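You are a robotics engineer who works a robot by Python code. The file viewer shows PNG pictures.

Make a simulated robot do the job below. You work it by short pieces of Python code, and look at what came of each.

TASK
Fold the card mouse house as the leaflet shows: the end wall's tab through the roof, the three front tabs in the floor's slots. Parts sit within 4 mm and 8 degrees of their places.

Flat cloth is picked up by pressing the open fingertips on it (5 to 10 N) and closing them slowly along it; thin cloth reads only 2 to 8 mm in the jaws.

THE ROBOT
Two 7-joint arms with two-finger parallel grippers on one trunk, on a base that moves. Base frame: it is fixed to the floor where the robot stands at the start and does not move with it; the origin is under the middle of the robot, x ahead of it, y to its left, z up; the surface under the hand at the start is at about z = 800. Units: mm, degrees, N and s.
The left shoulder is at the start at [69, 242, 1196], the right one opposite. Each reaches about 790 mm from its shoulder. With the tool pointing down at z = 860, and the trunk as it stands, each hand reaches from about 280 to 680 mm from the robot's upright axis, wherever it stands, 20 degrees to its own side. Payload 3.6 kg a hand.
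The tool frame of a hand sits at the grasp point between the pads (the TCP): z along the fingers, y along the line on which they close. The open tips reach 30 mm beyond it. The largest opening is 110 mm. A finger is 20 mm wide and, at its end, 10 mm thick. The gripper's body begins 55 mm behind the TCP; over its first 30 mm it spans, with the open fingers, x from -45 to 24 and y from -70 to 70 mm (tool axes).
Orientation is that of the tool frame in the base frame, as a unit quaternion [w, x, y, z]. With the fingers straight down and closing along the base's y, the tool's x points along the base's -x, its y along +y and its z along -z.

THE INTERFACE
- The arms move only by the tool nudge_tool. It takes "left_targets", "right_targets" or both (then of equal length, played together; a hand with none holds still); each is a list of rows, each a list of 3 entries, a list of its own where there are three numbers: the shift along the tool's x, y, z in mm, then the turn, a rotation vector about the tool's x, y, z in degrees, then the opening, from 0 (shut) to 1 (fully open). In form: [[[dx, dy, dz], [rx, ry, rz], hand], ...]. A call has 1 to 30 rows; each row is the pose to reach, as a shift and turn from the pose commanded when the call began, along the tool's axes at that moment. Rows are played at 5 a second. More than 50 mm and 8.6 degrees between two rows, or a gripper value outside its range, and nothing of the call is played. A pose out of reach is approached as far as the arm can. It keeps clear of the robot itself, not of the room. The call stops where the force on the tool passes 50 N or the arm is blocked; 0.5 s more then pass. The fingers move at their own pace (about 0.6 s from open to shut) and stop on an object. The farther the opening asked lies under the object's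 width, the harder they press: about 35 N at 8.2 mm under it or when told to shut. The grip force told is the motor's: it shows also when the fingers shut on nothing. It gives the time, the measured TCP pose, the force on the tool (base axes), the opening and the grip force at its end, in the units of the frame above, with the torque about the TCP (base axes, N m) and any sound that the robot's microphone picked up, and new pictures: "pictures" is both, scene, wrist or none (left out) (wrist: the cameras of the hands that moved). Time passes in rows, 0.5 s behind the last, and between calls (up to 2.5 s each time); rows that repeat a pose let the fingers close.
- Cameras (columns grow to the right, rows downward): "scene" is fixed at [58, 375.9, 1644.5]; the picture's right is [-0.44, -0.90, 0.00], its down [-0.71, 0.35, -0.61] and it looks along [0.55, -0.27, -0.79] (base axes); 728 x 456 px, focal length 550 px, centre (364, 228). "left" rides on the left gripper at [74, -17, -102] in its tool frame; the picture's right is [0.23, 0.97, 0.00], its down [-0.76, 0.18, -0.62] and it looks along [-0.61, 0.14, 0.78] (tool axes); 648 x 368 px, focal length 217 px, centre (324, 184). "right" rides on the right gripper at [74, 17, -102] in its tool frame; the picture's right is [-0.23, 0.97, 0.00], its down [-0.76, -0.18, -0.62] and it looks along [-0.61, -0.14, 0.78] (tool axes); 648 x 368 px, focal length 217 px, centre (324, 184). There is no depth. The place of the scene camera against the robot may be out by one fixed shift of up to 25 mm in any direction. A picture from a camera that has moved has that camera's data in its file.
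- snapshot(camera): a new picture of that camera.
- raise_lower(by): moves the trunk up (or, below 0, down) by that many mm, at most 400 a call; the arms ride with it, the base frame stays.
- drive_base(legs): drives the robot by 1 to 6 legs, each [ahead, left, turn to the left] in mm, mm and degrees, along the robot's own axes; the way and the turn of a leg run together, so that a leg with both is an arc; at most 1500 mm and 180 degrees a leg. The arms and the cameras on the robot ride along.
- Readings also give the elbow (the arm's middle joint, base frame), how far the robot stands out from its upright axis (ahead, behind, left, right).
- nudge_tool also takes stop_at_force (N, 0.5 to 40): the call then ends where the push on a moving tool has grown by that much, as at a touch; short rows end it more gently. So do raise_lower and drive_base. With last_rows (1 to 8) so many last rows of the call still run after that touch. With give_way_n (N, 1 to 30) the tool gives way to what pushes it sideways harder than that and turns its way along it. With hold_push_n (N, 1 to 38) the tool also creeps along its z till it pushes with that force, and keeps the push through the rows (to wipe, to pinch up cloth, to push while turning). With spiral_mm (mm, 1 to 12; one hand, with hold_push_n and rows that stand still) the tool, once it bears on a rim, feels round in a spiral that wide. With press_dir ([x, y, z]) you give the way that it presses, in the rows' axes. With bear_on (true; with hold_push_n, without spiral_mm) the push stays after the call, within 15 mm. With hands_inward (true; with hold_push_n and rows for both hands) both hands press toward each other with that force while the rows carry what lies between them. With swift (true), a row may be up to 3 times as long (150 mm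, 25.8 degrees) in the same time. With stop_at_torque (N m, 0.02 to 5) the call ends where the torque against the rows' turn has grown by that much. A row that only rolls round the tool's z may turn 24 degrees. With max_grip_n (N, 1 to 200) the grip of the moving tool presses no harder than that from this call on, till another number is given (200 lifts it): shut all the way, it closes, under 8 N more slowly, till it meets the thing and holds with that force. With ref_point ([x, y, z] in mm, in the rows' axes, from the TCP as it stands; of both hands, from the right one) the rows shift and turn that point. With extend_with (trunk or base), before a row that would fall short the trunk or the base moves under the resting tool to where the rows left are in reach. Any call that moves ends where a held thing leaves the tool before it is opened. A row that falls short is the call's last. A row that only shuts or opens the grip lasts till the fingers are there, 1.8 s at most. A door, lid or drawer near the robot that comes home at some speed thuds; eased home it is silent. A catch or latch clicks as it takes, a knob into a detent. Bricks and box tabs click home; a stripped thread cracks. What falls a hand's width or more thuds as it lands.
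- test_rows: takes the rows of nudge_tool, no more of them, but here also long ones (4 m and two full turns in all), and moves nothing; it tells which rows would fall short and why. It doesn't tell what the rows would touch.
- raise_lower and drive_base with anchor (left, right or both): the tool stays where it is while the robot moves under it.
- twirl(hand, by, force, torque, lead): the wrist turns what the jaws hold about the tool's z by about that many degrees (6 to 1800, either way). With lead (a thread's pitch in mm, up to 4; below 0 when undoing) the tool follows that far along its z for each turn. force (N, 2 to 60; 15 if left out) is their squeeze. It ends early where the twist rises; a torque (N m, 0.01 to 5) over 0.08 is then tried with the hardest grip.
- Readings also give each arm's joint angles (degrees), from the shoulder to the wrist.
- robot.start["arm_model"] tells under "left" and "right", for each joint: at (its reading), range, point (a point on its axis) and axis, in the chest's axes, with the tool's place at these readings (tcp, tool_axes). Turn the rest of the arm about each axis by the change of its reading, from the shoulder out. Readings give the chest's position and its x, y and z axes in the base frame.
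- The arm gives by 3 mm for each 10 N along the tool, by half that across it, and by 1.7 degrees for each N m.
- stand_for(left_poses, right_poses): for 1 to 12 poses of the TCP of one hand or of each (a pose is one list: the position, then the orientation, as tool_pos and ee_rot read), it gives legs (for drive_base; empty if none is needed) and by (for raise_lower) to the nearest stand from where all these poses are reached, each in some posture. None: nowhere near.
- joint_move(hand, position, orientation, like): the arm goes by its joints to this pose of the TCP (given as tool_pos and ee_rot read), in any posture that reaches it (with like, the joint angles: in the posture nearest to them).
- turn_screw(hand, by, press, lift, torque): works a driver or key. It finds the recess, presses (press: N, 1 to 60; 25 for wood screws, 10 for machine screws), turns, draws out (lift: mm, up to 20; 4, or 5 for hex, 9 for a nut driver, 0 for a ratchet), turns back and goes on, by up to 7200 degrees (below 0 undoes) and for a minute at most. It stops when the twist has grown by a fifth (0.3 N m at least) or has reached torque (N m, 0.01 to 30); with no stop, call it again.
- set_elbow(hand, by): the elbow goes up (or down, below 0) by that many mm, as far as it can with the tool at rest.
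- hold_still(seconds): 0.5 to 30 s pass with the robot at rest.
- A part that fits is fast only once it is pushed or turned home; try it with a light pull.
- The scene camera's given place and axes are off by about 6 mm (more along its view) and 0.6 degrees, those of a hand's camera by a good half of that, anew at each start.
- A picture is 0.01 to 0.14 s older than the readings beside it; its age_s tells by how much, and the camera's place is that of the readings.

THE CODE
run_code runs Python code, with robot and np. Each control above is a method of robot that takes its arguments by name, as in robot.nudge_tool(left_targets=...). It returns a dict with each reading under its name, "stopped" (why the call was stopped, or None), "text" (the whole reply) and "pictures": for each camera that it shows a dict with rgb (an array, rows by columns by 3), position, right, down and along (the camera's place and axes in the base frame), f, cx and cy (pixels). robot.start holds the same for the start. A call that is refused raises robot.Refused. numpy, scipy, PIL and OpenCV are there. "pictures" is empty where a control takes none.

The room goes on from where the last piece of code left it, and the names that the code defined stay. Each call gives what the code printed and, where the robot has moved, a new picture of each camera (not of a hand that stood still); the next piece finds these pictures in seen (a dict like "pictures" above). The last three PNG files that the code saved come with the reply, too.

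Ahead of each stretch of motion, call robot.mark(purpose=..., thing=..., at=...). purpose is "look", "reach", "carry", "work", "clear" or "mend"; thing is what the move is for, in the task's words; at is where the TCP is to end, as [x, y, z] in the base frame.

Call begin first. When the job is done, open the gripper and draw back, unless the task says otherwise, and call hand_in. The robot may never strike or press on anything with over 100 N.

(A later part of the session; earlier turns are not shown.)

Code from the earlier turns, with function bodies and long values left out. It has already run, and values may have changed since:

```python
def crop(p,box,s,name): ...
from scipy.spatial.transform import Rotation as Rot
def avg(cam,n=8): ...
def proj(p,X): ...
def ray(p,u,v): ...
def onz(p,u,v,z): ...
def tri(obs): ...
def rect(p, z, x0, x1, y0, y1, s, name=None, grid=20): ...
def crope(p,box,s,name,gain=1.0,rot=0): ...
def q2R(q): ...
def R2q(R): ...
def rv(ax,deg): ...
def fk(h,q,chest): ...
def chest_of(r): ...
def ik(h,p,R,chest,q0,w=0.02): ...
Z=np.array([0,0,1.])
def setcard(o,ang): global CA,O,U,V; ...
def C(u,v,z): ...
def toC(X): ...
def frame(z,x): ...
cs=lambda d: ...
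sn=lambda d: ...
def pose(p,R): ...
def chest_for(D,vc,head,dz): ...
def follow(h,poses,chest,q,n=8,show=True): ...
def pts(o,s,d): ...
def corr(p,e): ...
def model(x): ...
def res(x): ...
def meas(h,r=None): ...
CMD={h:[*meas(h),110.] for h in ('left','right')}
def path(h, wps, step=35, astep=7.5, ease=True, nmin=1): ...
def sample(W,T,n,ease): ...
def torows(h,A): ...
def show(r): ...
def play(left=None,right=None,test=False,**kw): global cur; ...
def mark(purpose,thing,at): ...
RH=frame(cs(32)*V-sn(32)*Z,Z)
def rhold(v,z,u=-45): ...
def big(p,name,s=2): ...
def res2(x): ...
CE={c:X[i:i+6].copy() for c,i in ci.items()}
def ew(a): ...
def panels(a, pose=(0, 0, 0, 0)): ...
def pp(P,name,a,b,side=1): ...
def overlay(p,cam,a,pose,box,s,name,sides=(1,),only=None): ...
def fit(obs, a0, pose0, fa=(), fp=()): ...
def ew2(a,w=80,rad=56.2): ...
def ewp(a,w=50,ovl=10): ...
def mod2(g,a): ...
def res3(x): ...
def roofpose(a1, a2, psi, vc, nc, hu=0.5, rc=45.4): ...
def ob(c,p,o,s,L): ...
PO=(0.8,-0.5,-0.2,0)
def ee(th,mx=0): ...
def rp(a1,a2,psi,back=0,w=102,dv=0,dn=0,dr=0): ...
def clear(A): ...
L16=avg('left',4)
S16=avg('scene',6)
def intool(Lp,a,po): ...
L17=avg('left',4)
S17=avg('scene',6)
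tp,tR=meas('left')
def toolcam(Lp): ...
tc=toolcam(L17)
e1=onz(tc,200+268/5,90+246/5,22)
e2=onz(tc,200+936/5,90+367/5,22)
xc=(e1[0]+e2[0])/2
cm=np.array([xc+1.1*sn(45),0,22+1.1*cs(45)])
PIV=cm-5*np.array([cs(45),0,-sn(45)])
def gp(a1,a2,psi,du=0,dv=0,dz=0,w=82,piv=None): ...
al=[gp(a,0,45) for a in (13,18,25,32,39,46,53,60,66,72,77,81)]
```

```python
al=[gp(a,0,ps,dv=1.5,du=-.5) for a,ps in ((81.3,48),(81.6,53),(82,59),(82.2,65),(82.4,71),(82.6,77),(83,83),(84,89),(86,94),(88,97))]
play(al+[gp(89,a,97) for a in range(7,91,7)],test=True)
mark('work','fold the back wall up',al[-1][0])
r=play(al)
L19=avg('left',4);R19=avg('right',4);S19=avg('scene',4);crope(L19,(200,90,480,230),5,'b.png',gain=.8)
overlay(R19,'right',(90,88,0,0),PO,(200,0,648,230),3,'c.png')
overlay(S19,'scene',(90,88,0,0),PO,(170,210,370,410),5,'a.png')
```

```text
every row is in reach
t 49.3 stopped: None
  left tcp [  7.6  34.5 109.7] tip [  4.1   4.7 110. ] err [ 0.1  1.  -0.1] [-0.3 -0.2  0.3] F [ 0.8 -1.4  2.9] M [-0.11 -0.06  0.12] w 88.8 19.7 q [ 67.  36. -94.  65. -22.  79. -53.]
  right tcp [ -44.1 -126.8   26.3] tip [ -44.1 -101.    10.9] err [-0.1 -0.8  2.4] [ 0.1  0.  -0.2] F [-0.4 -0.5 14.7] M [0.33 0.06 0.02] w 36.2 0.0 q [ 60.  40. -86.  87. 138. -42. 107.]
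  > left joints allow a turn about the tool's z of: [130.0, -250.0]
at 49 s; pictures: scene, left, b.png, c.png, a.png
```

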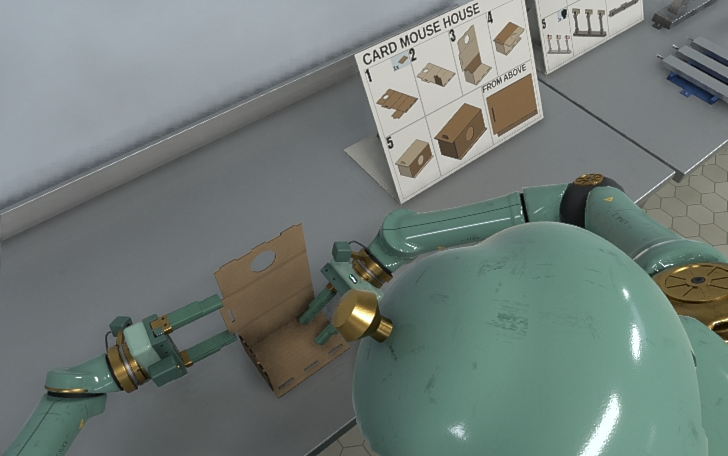

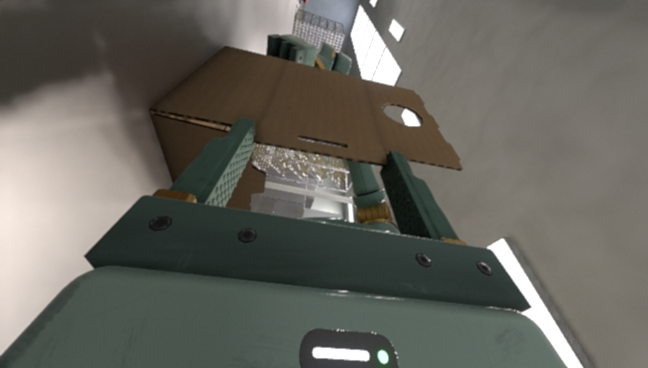

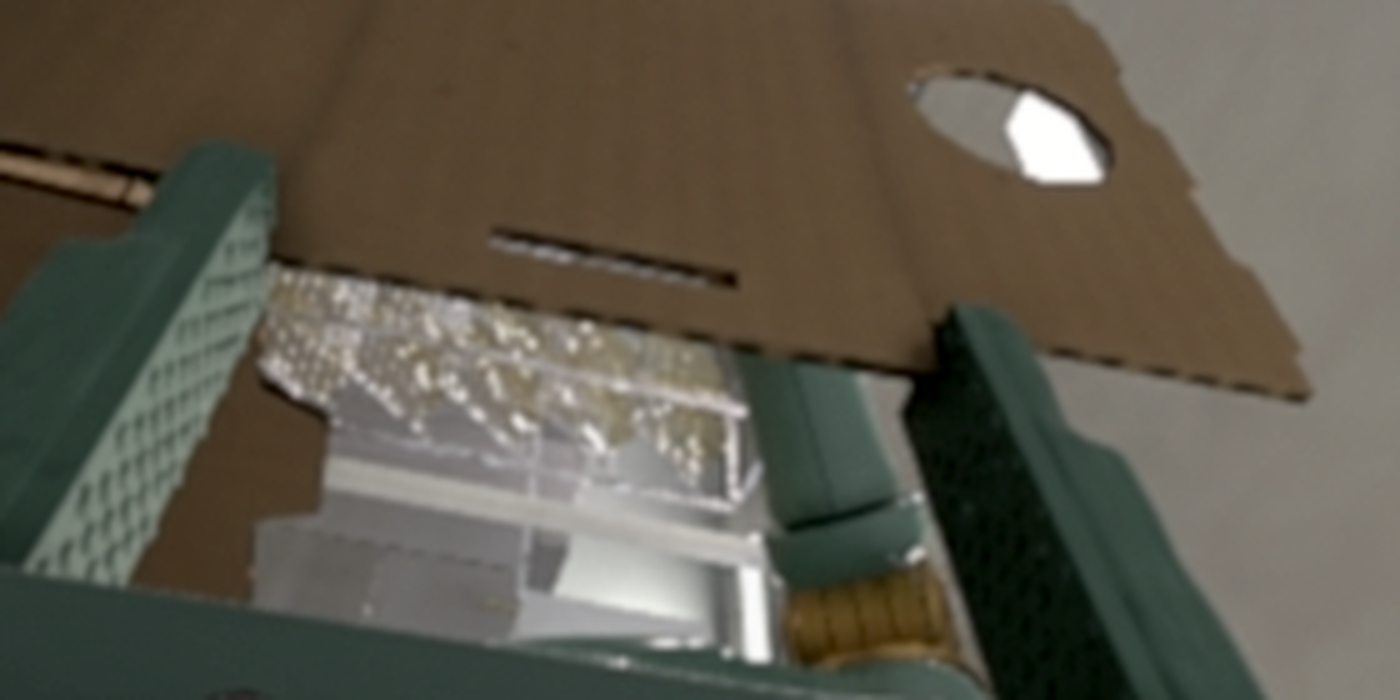

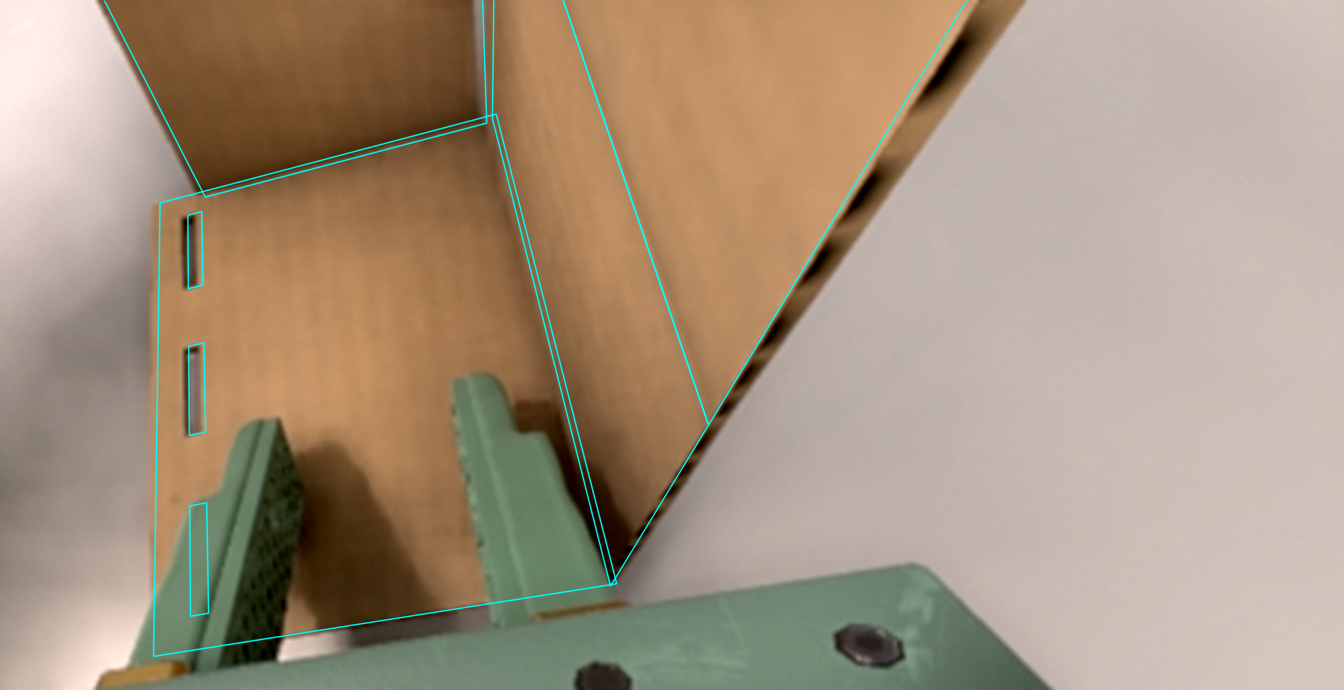

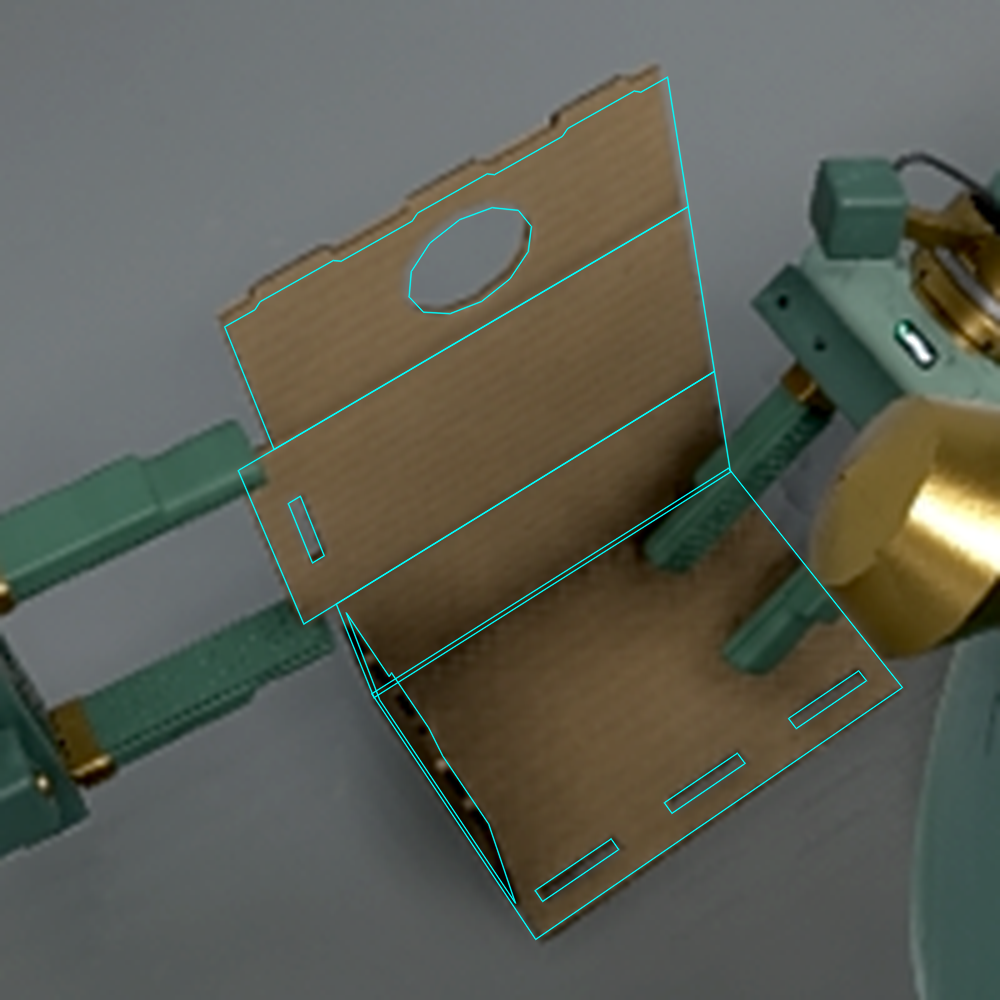

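```python
crope(L19,(135,30,335,230),6,'a.png',gain=.6);crope(L19,(290,70,490,200),6,'b.png',gain=.6)
```

```text
at 49 s; pictures: a.png, b.png
```

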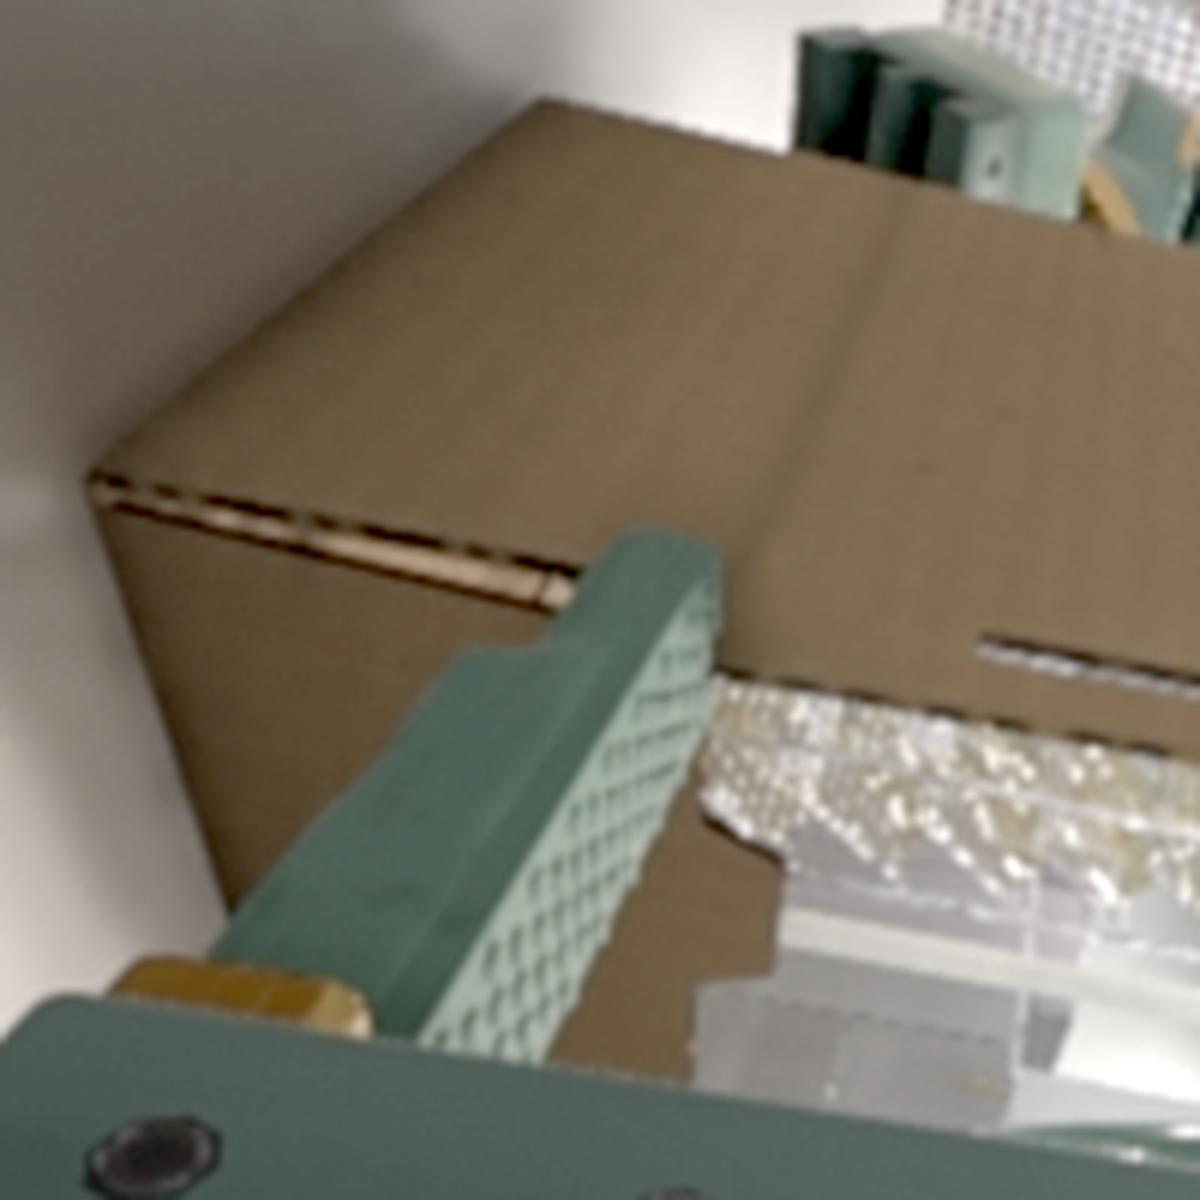

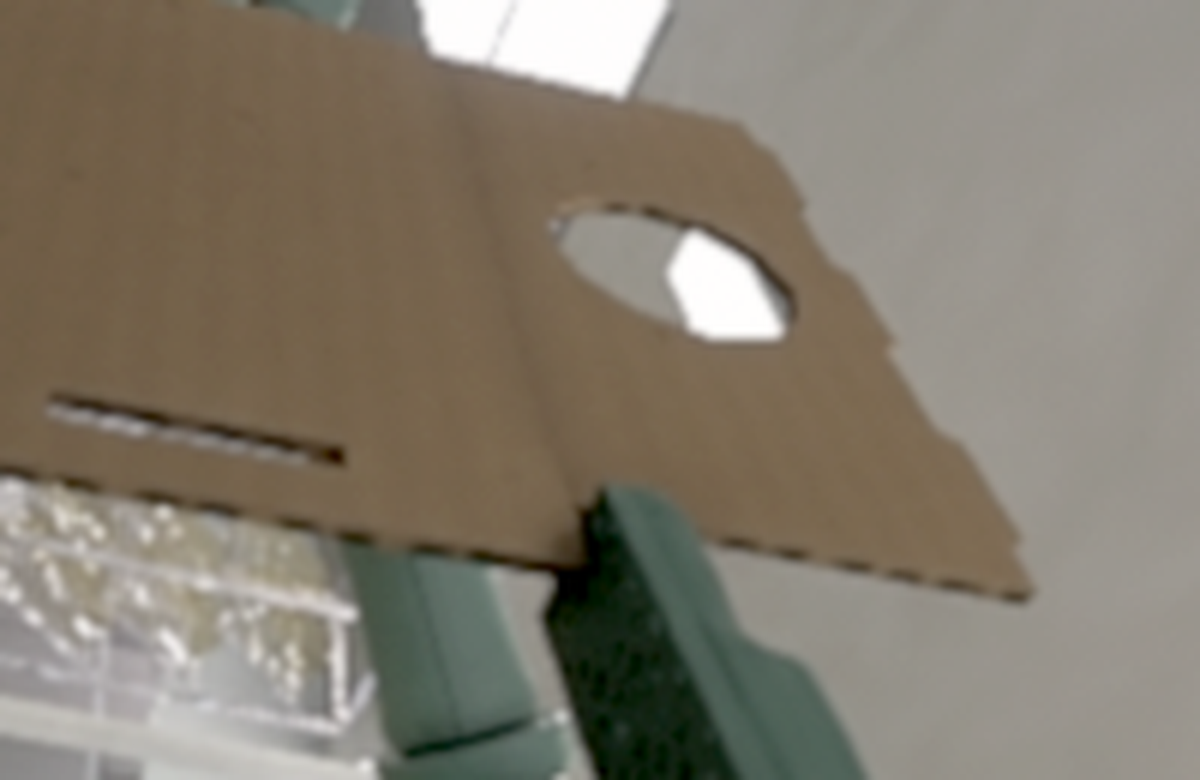

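```python
o19=ob('left',L19,(135,30),6,[('back',0,0,-1,95,468),('back',0,-140,-1,542,98),('roof',0,-140,-1,905,184),('roof',28.6,-2.2,-1,984,632),('roof',28.6,1.8,-1,977,653),('end',73.5,-45.35+11,-1,779,866),('end',73.5,-45.35-11,-1,772,976),('end',62.5,-45.35-16,-1,695,987)])+ob('left',L19,(290,70),6,[('roof',62.4,-2.2,-1,342,446),('roof',62.4,1.8,-1,347,468),('roof',90.7,11.3,-1,585,566),('front',61.7,0,-1,1037,594),('front',61.7,-140,-1,740,122),('roof',90.7,-140,-1,450,62)])
a,po=fit(o19,(89.5,88,0,0),(0,0,0,0,0,0),fa=(1,2,3),fp=(0,1,2,3,4,5))
intool(L19,a,po)
a,po=fit(o19,(89.5,88,0,0),(0,0,0,0,0,0),fa=(0,1,2,3),fp=(0,1,2,3))
intool(L19,a,po)
tp,tR=meas('left');print(toC(L19['position']-tR@np.array([74,-17,-132.])))
```

```text
angles [89.5 87.  -0.  -0.7] pose [ 0.6 -0.1  0.1  1.5 -0.  -0.2] res [-0.7 -0.   1.2 -0.2  0.3 -0.  -0.1 -0.1  0.5 -0.2  1.   0.6  0.2  0.3
 -0.4 -0.3 -0.3  0.4 -0.8  0.1  0.5  0.1 -0.1 -0.6 -0.1  0.5 -0.9 -0.7]
(0, 11.3) [ -0.2 -45.2  22.9]
(0, 0) [  1.2 -45.2  34.1]
(90.7, 11.3) [ 1.4 45.5 23.1]
(90.7, 0) [ 2.7 45.5 34.4]
angles [89.5 87.2  0.1 -0.7] pose [ 0.6 -0.   0.1  1.5  0.   0. ] res [-0.9  0.1  1.1 -0.1  0.2 -0.1 -0.1 -0.1  0.4 -0.2  1.2  0.5  0.4  0.3
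 -0.1 -0.3 -0.3  0.4 -0.8  0.1  0.5  0.1 -0.1 -0.6 -0.1  0.5 -0.9 -0.8]
(0, 11.3) [ -0.1 -45.2  22.8]
(0, 0) [  1.2 -45.3  34. ]
(90.7, 11.3) [ 1.4 45.5 23.1]
(90.7, 0) [ 2.8 45.4 34.3]
[  4.37849652   4.35864305 111.14442688]
at 49 s; pictures: none, as the robot has not moved
```

```python
er=np.array([1.55,90.7,.3]);er/=np.linalg.norm(er);ev=np.array([-1.35,0,-11.2]);ev-=er*(ev@er);ev/=np.linalg.norm(ev)
BT=np.stack([er,ev,np.cross(er,ev)],1);OT=np.array([2.0,.1,34.2])
def rf(a1,a2,du=0,dv=0,dz=0,w=82):
    ph=a1+a2;e=cs(ph)*U+sn(ph)*Z
    c=C(0.2+du,-0.6+dv,1.1+0.6+dz)+63.4*(cs(a1)*U+sn(a1)*Z)+45.35*e
    R=np.stack([e,V,np.cross(e,V)],1)@BT.T
    return c-R@OT,R,w
print(toC(rf(87.1,0)[0]),toC(CMD['left'][0]),np.degrees(Rot.from_matrix(rf(87.1,0)[1]@CMD['left'][1].T).magnitude()))
al=[rf(a1,a2) for a1,a2 in ((88.5,2),(89.5,7),(90,14),(90,22),(90,30),(90,38),(90,46),(90,54),(90,61),(90,66),(90,69))]
clear(al[2::2])
mark('work','fold the roof down over the end wall tab',rf(90,90)[0])
r=play(al)
L20=avg('left',4);R20=avg('right',4);S20=avg('scene',4);crope(L20,(230,80,430,220),6,'b.png',gain=.7)
overlay(R20,'right',(89.5,90,69,0),(0,0,0,0),(100,0,548,230),3,'c.png')
overlay(S20,'scene',(89.5,90,69,0),(0,0,0,0),(200,270,380,420),6,'a.png',sides=(-1,))
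```

```text
[  7.79520998  33.59273831 109.95711336] [  7.55818178  33.49844404 109.81641016] 0.3361583888848988
tip [-12.   4. 109.] tipminz 56.8 body minz 32 minv 85 cam [ 86. 133. 114.] wrist [ 14. 222. 114.]
tip [-24.   4. 104.] tipminz 54.7 body minz 25 minv 85 cam [ 69. 133. 136.] wrist [ -1. 222. 116.]
tip [-33.   4.  95.] tipminz 53.4 body minz 22 minv 85 cam [ 47. 133. 152.] wrist [-15. 222. 114.]
tip [-40.   4.  86.] tipminz 53.0 body minz 22 minv 85 cam [ 23. 133. 161.] wrist [-27. 222. 108.]
tip [-43.   4.  80.] tipminz 53.1 body minz 23 minv 85 cam [  9. 133. 164.] wrist [-32. 222. 104.]
t 51.9 stopped: None
  left tcp [-43.6  34.6  83.9] tip [-44.8   4.8  80.8] err [-2.4  1.   0.7] [-0.4 -0.3  0.2] F [-0.6 -0.5  5.9] M [-0.1  -0.11  0.14] w 88.8 19.1 q [  55.   45.  -80.   83.  -32.   59. -112.]
  right tcp [ -44.5 -126.8   26.3] tip [ -44.6 -101.1   10.9] err [-0.5 -0.8  2.4] [0. 0. 0.] F [ 0.2 -0.2 14. ] M [ 0.31  0.1  -0.03] w 36.2 0.1 q [ 60.  40. -86.  87. 138. -42. 107.]
  > left joints allow a turn about the tool's z of: [70.0, -330.0]
at 52 s; pictures: scene, left, b.png, c.png, a.png
```

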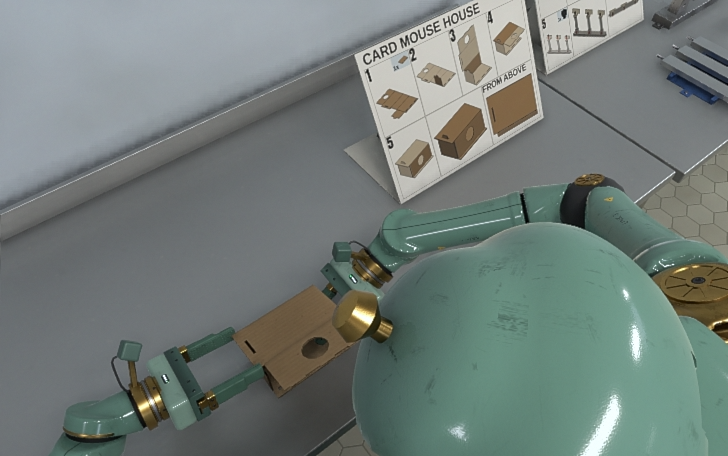

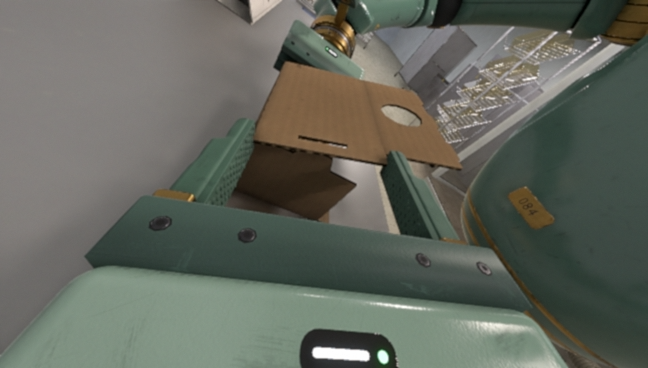

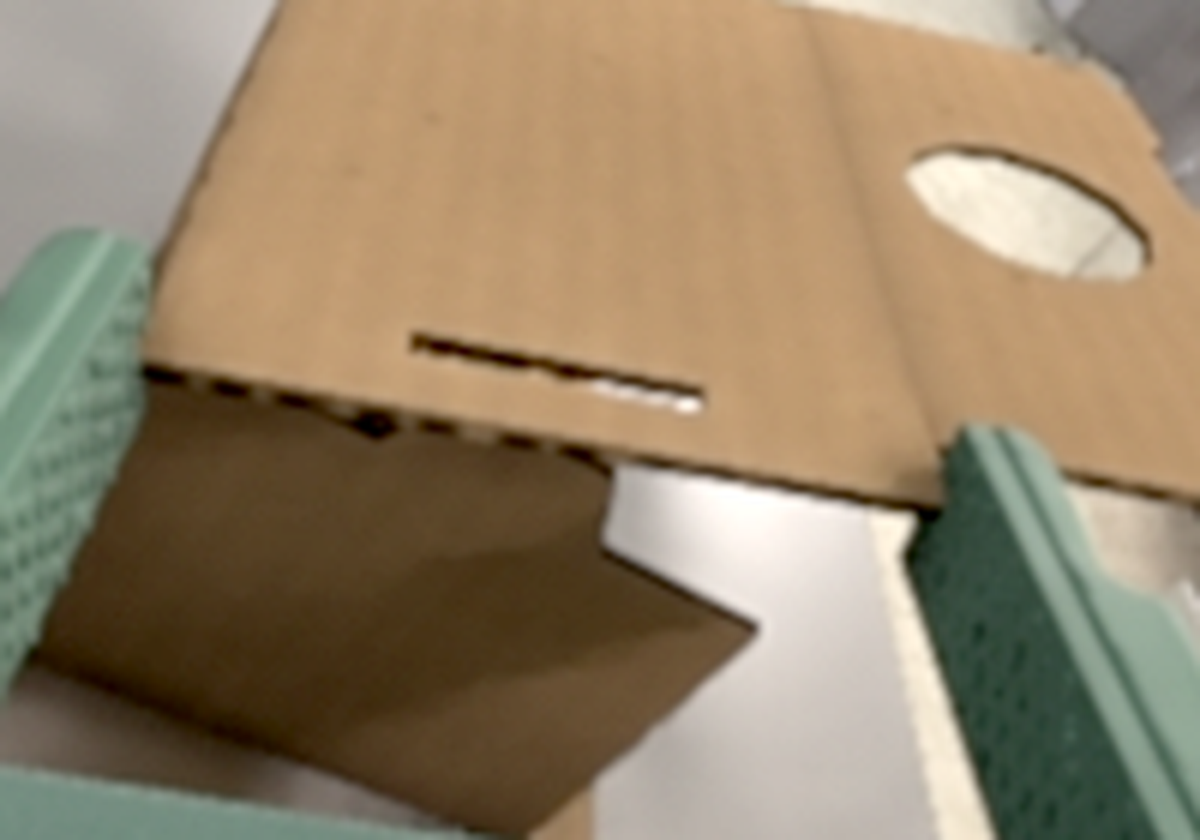

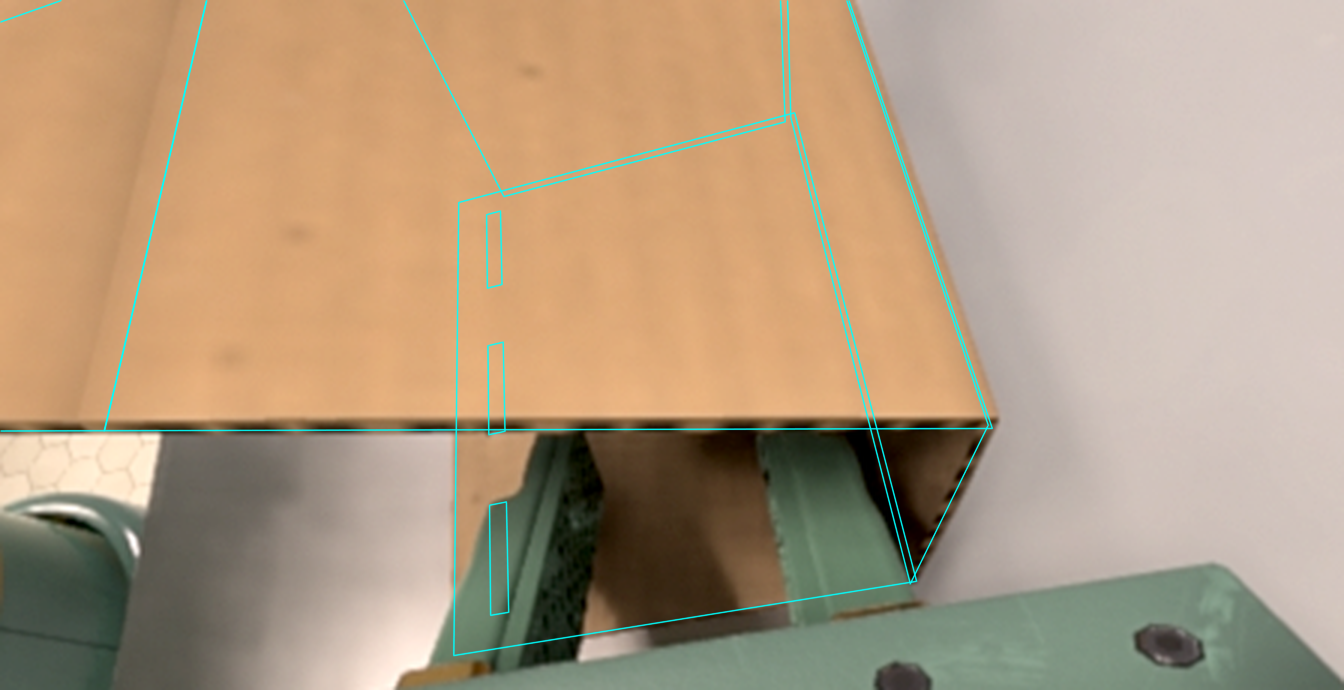

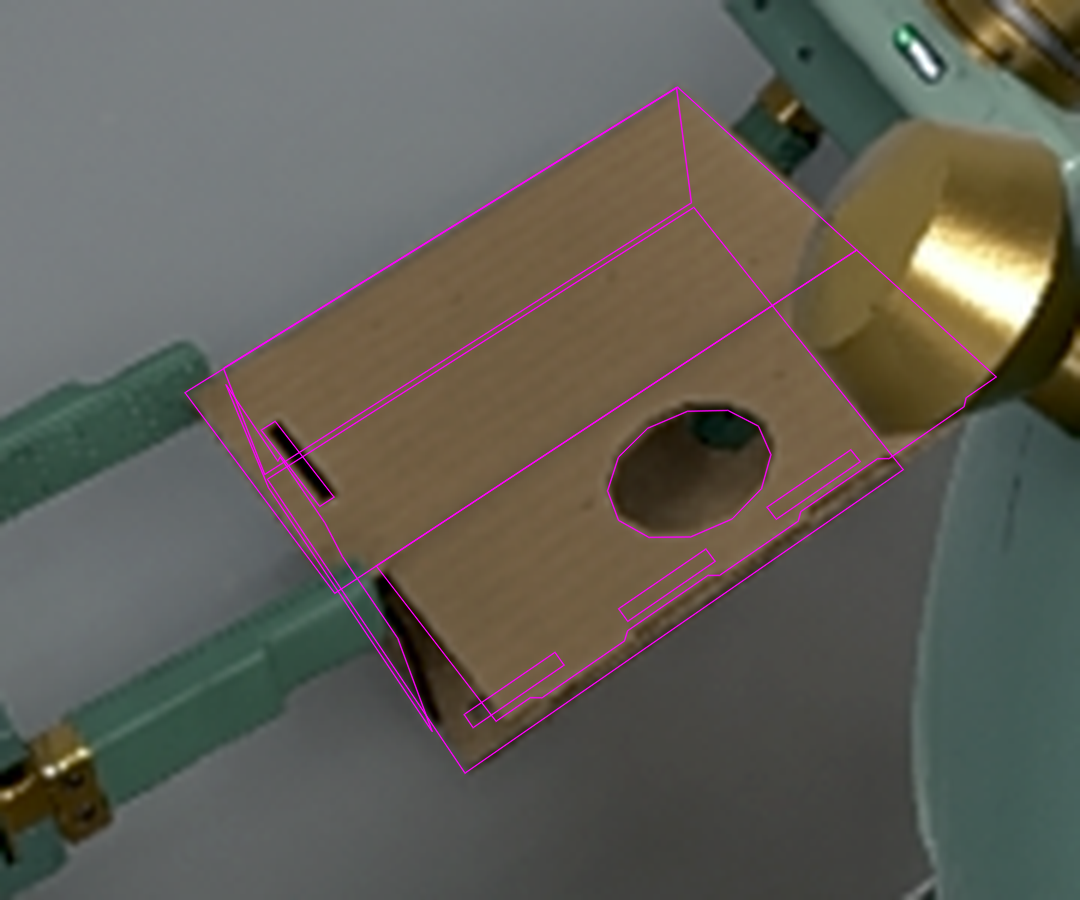

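```python
o20=ob('left',L20,(230,80),6,[('roof',28.6,-2.2,-1,416,331),('roof',28.6,1.8,-1,409,352),('roof',62.4,-2.2,-1,703,388),('roof',62.4,1.8,-1,706,411),('roof',90.7,11.3,-1,944,506),('front',61.7,-140,-1,1092,66),('end',73.5,-56.35,-1,614,474),('end',62.5,-61.35,-1,603,551),('end',62.5,-87.8,-1,758,634),('end',62.5,-29.35,-1,378,441)])+ob('left',L20,(0,0),1,[('front',61.7,0,-1,462.5,168.5),('end',0,-87.8,-1,316,221)])
a,po=fit(o20,(89.5,90,69,0),(0,0,0,0,0,0),fa=(0,1,2,3),fp=(0,1,2,3));intool(L20,a,po)
mark('work','press the roof over the end wall tab',rf(90,90)[0])
r=play([rf(90,a2,dz=.4) for a2 in (70.5,72,73.5,75,77,79,81.5,84,86,88,89,90)],stop_at_force=4)
L21=avg('left',4);R21=avg('right',4);S21=avg('scene',4);crope(L21,(230,80,430,220),6,'b.png',gain=.7)
```

```text
angles [88.5 91.3 68.  -0.6] pose [ 0.9 -0.2  0.3  2.1  0.   0. ] res [-0.2  0.5  0.3  0.3 -0.4  0.2 -0.6 -0.3  0.7 -0.1  0.4  0.3  0.4  0.7
 -0.6 -0.1  0.9 -0.4 -0.8 -0.6 -0.3 -0.4  0.7 -0.1]
(0, 11.3) [ -0.5 -45.4  23. ]
(0, 0) [  0.8 -45.5  34.3]
(90.7, 11.3) [ 1.1 45.3 23.8]
(90.7, 0) [ 2.4 45.2 35. ]
t 53.7 stopped: stopped in row 7 (left hand): the force on the tool changed by as much as was asked; the commanded pose now lies on the row's line, as far along as the tool got
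  left tcp [-42.5  34.4  80.2] tip [-43.6   4.6  77.1] err [ 0.  -0.3  0.2] [0. 0. 0.] F [ 0.3 -1.2  1.3] M [-0.03  0.02  0.02] w 88.5 18.4 q [  53.   45.  -79.   83.  -33.   59. -118.]
  right tcp [ -44.2 -126.8   26.3] tip [ -44.2 -101.    10.9] err [-0.2 -0.8  2.4] [ 0.1  0.  -0.2] F [-0.8  0.5 15.2] M [0.32 0.06 0.02] w 36.2 0.1 q [ 60.  40. -86.  87. 138. -42. 107.]
  > left joints allow a turn about the tool's z of: [60.0, -330.0]
  > stopped in row 7 (left hand): the force on the tool changed by as much as was asked; the commanded pose now lies on the row's line, as far along as the tool got
at 54 s; pictures: scene, left, b.png
```

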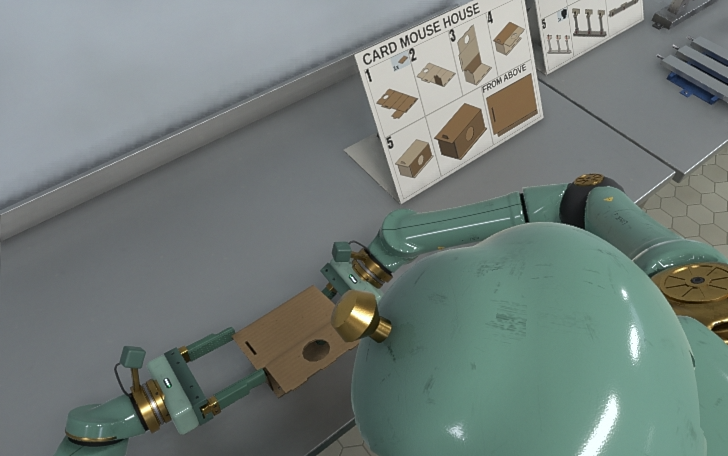

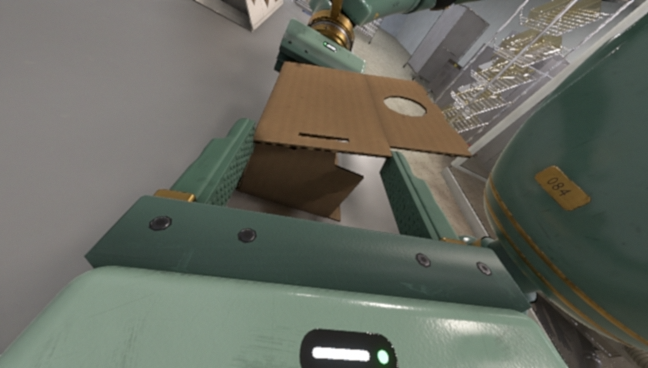

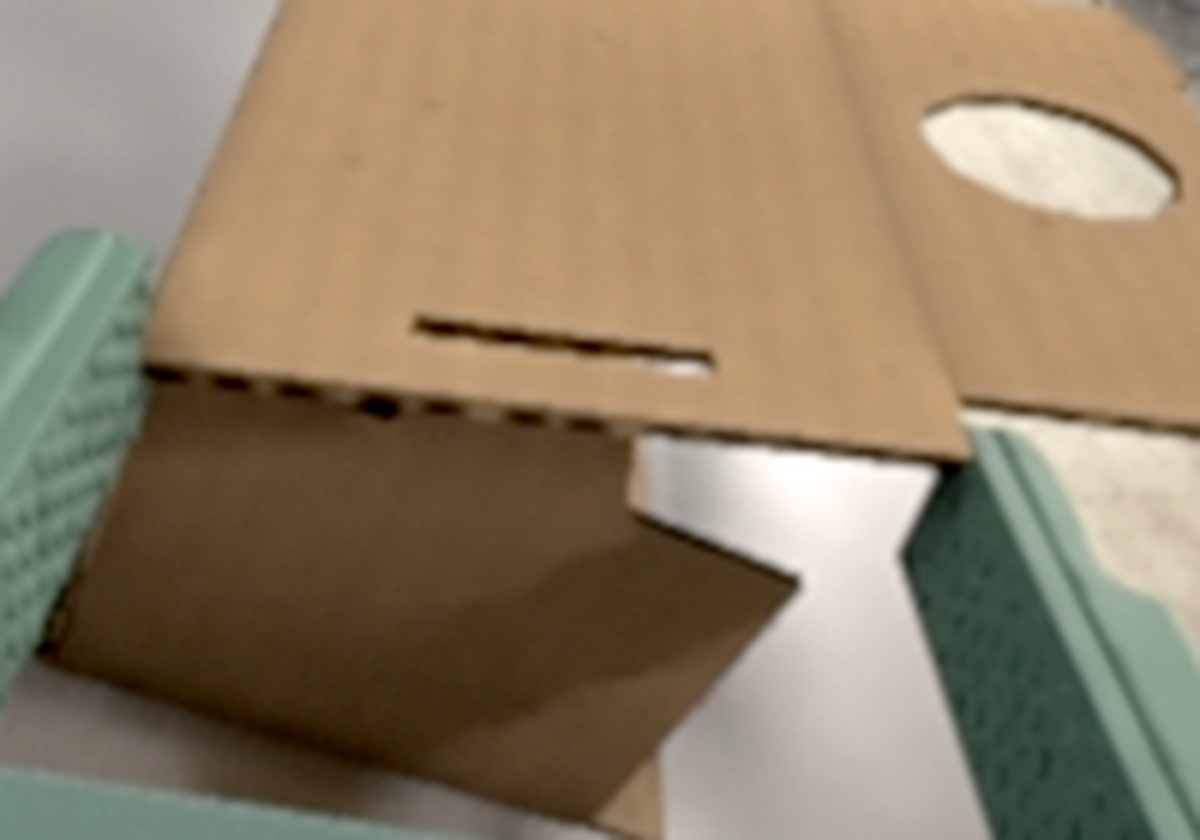

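```python
o21=ob('left',L21,(230,80),6,[('roof',28.6,-2.2,-1,419,315),('roof',28.6,1.8,-1,411,335),('roof',62.4,-2.2,-1,713,352),('roof',62.4,1.8,-1,717,376),('roof',90.7,11.3,-1,971,456),('roof',90.7,0,-1,958,398),('front',61.7,-140,-1,1119,12),('end',62.5,-61.35,-1,628,514),('end',62.5,-87.8,-1,802,587),('end',62.5,-29.35,-1,388,421)])
a,po=fit(o21,(89.5,90,69,0),(0,0,0,0,0,0),fa=(0,1,2,3),fp=(0,1,2,3));intool(L21,a,po)
L22=avg('left',10);S22=avg('scene',10)
crope(L22,(360,130,440,200),14,'a.png',gain=.6);crope(L22,(225,125,385,235),8,'b.png',gain=.45);crope(S22,(215,310,305,400),11,'c.png',gain=.7)
```

```text
angles [88.3 91.7 69.7 -0.3] pose [-0.  -0.4 -0.   1.4  0.   0. ] res [-0.1  0.3  0.7  0.3 -0.1  0.4 -0.4 -0.3  0.4 -0.  -0.8 -0.4  0.1  0.1
 -0.   0.2  0.9 -0.  -0.6 -0.4]
(0, 11.3) [ -0.6 -45.1  23.3]
(0, 0) [  0.7 -45.2  34.5]
(90.7, 11.3) [ 8.1 45.2 23.3]
(90.7, 0) [ 9.3 45.1 34.6]
at 54 s; pictures: a.png, b.png, c.png
```

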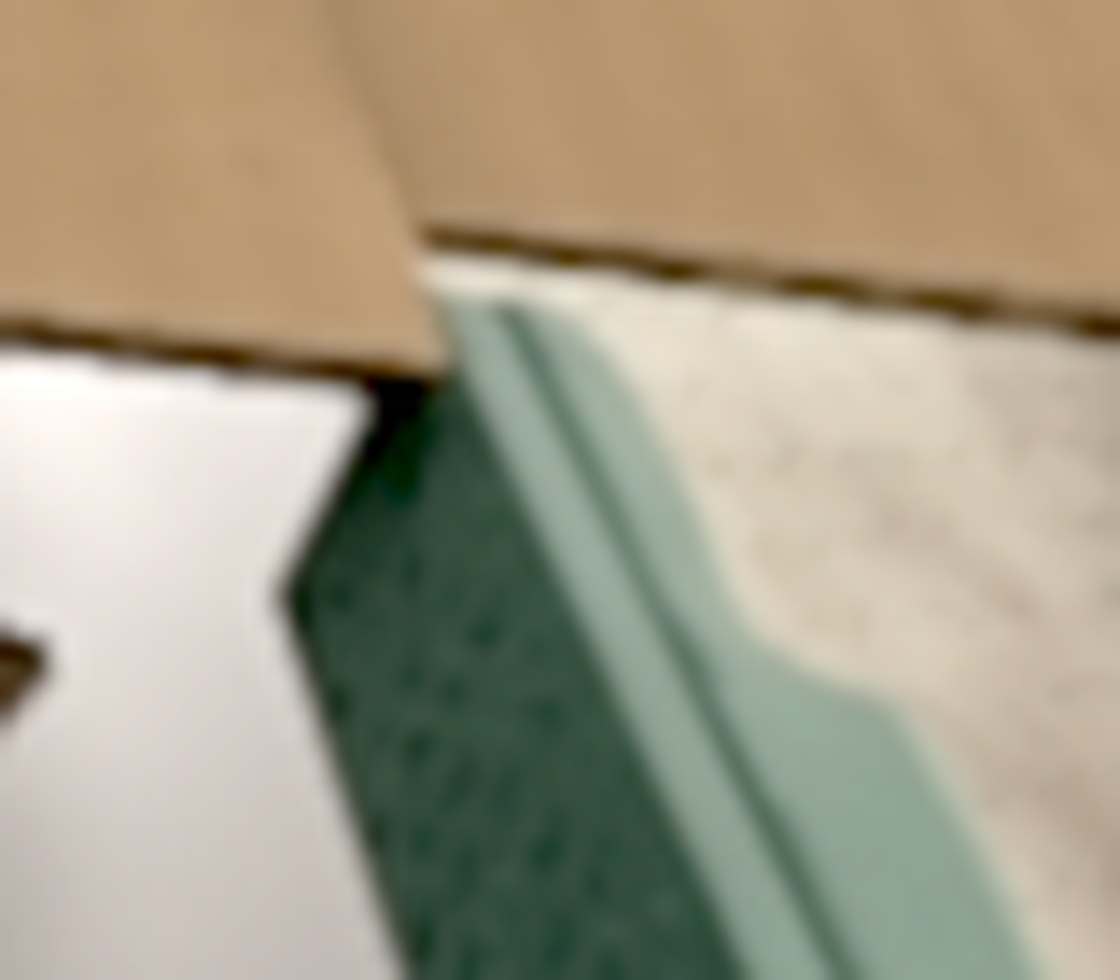

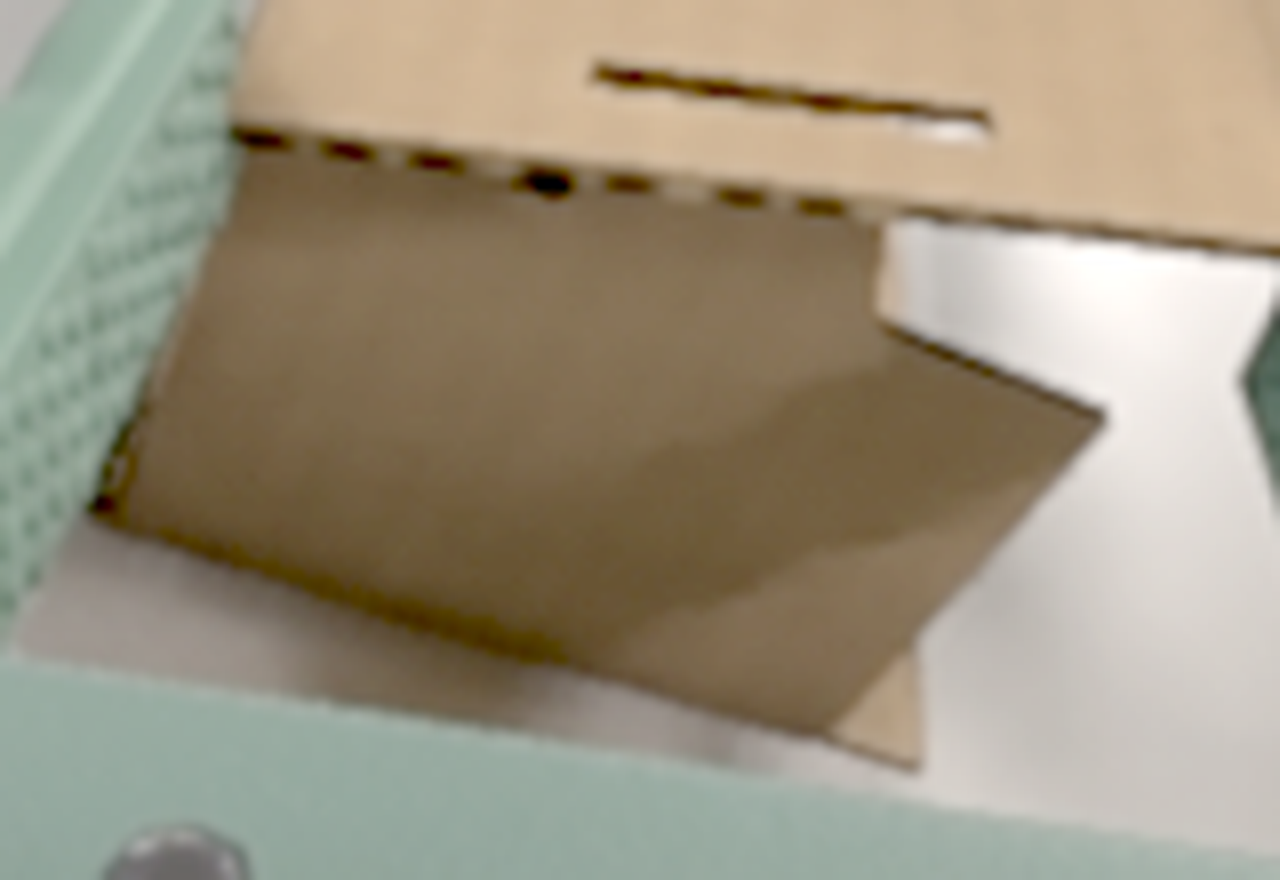

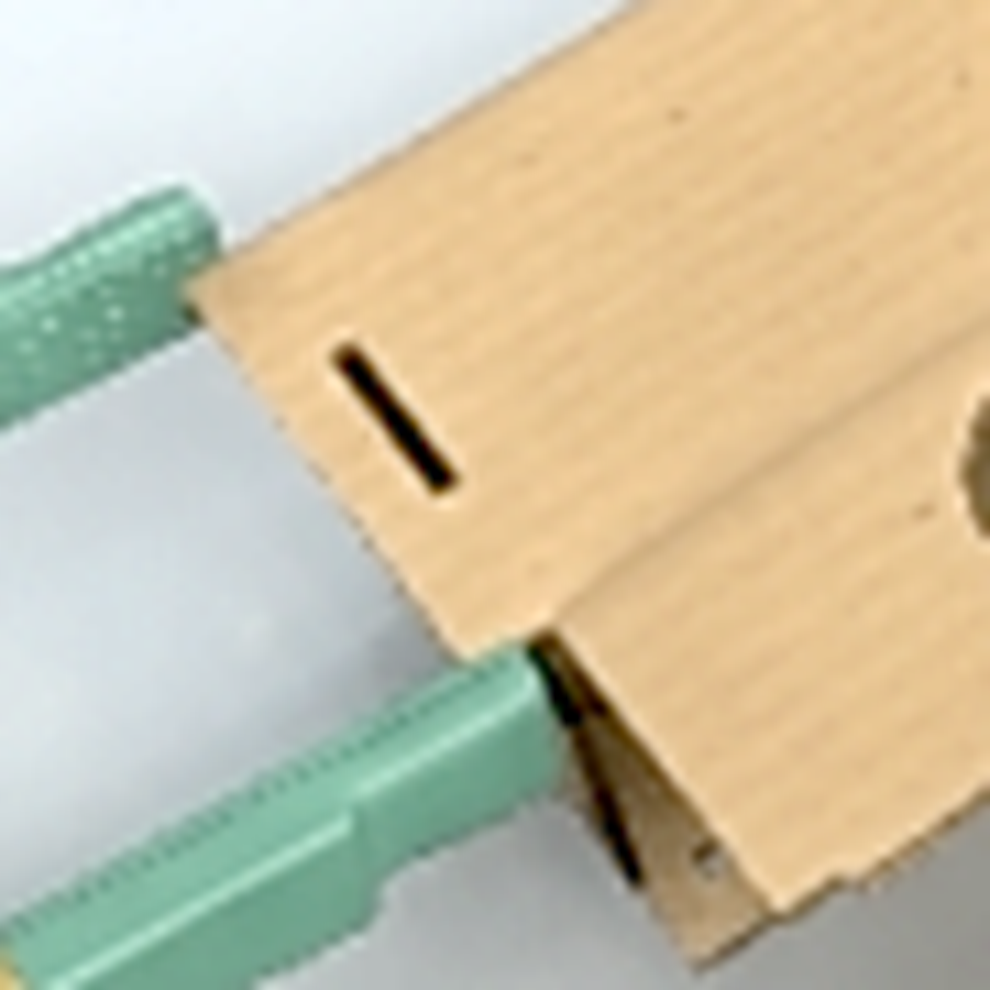

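```python
p,R=meas('right');print(toC(p+30*R[:,2]-10*R[:,0]))
CMD['right']=[p-4.0*Z,R,36]
ar=[(rhold(v,z,u),RH,w) for v,z,u,w in ((-107,3,-44.3,36),(-110,8,-44.3,36),(-124,18,-44.3,36),(-146,33,-44.3,36),(-161,54,-43,36),(-164,80,-39,40),(-155,101,-35,48),(-128,106,-32,48),(-98,103,-30.5,48),(-78,97,-30.5,48),(-72,93,-30.5,48))]
play(right=ar,test=True)
mark('mend','roof',rhold(-72,86,-30.5))
r=play(right=ar)
if not r['stopped'] and r['left_grip_force']>10:
    r=play(right=[(rhold(-72,z,-30.5),RH,48) for z in (91,89.5,88,87,86,85,84,83,82,81)],stop_at_force=2.5)
L23=avg('left',4);crope(L23,(230,50,480,230),5,'b.png',gain=.7)
```

```text
[ -44.13914197 -106.12723798    2.34922127]
every row is in reach
t 57.0 stopped: None
  left tcp [-43.9  33.3  79.8] tip [-44.9   3.4  76.6] err [-1.4 -1.4 -0.2] [0.  0.1 0.2] F [-0.2  0.   2.5] M [-0.05  0.02 -0.02] w 88.5 18.8 q [  53.   45.  -79.   83.  -33.   59. -118.]
  right tcp [-29.1 -93.2 115.6] tip [-29.3 -68.   99.3] err [ 1.4 -1.  -1.8] [-0.8 -0.   0.5] F [ 0.4 -0.5  0. ] M [-0.01  0.02  0.01] w 47.4 0.0 q [ 75.  39. -92.  97. 130. -40. 127.]
  > right joints allow a turn about the tool's z of: [70.0, -320.0]
t 58.2 stopped: stopped in row 3 (right hand): the force on the tool changed by as much as was asked; the commanded pose now lies on the row's line, as far along as the tool got
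  left tcp [-43.9  33.3  79.7] tip [-44.9   3.4  76.5] err [-1.4 -1.4 -0.3] [ 0.  -0.   0.2] F [ 0.1 -0.7  1.3] M [-0.07 -0.09  0.05] w 88.5 18.1 q [  53.   45.  -79.   83.  -33.   59. -118.]
  right tcp [-29.3 -91.3 113.5] tip [-29.5 -66.1  97.3] err [-0.1 -0.2  0.4] [0. 0. 0.] F [-0.6 -0.4  2. ] M [0.04 0.06 0.  ] w 47.3 0.0 q [ 75.  39. -92.  96. 131. -40. 127.]
  > right joints allow a turn about the tool's z of: [70.0, -320.0]
  > stopped in row 3 (right hand): the force on the tool changed by as much as was asked; the commanded pose now lies on the row's line, as far along as the tool got
at 58 s; pictures: scene, right, b.png
```

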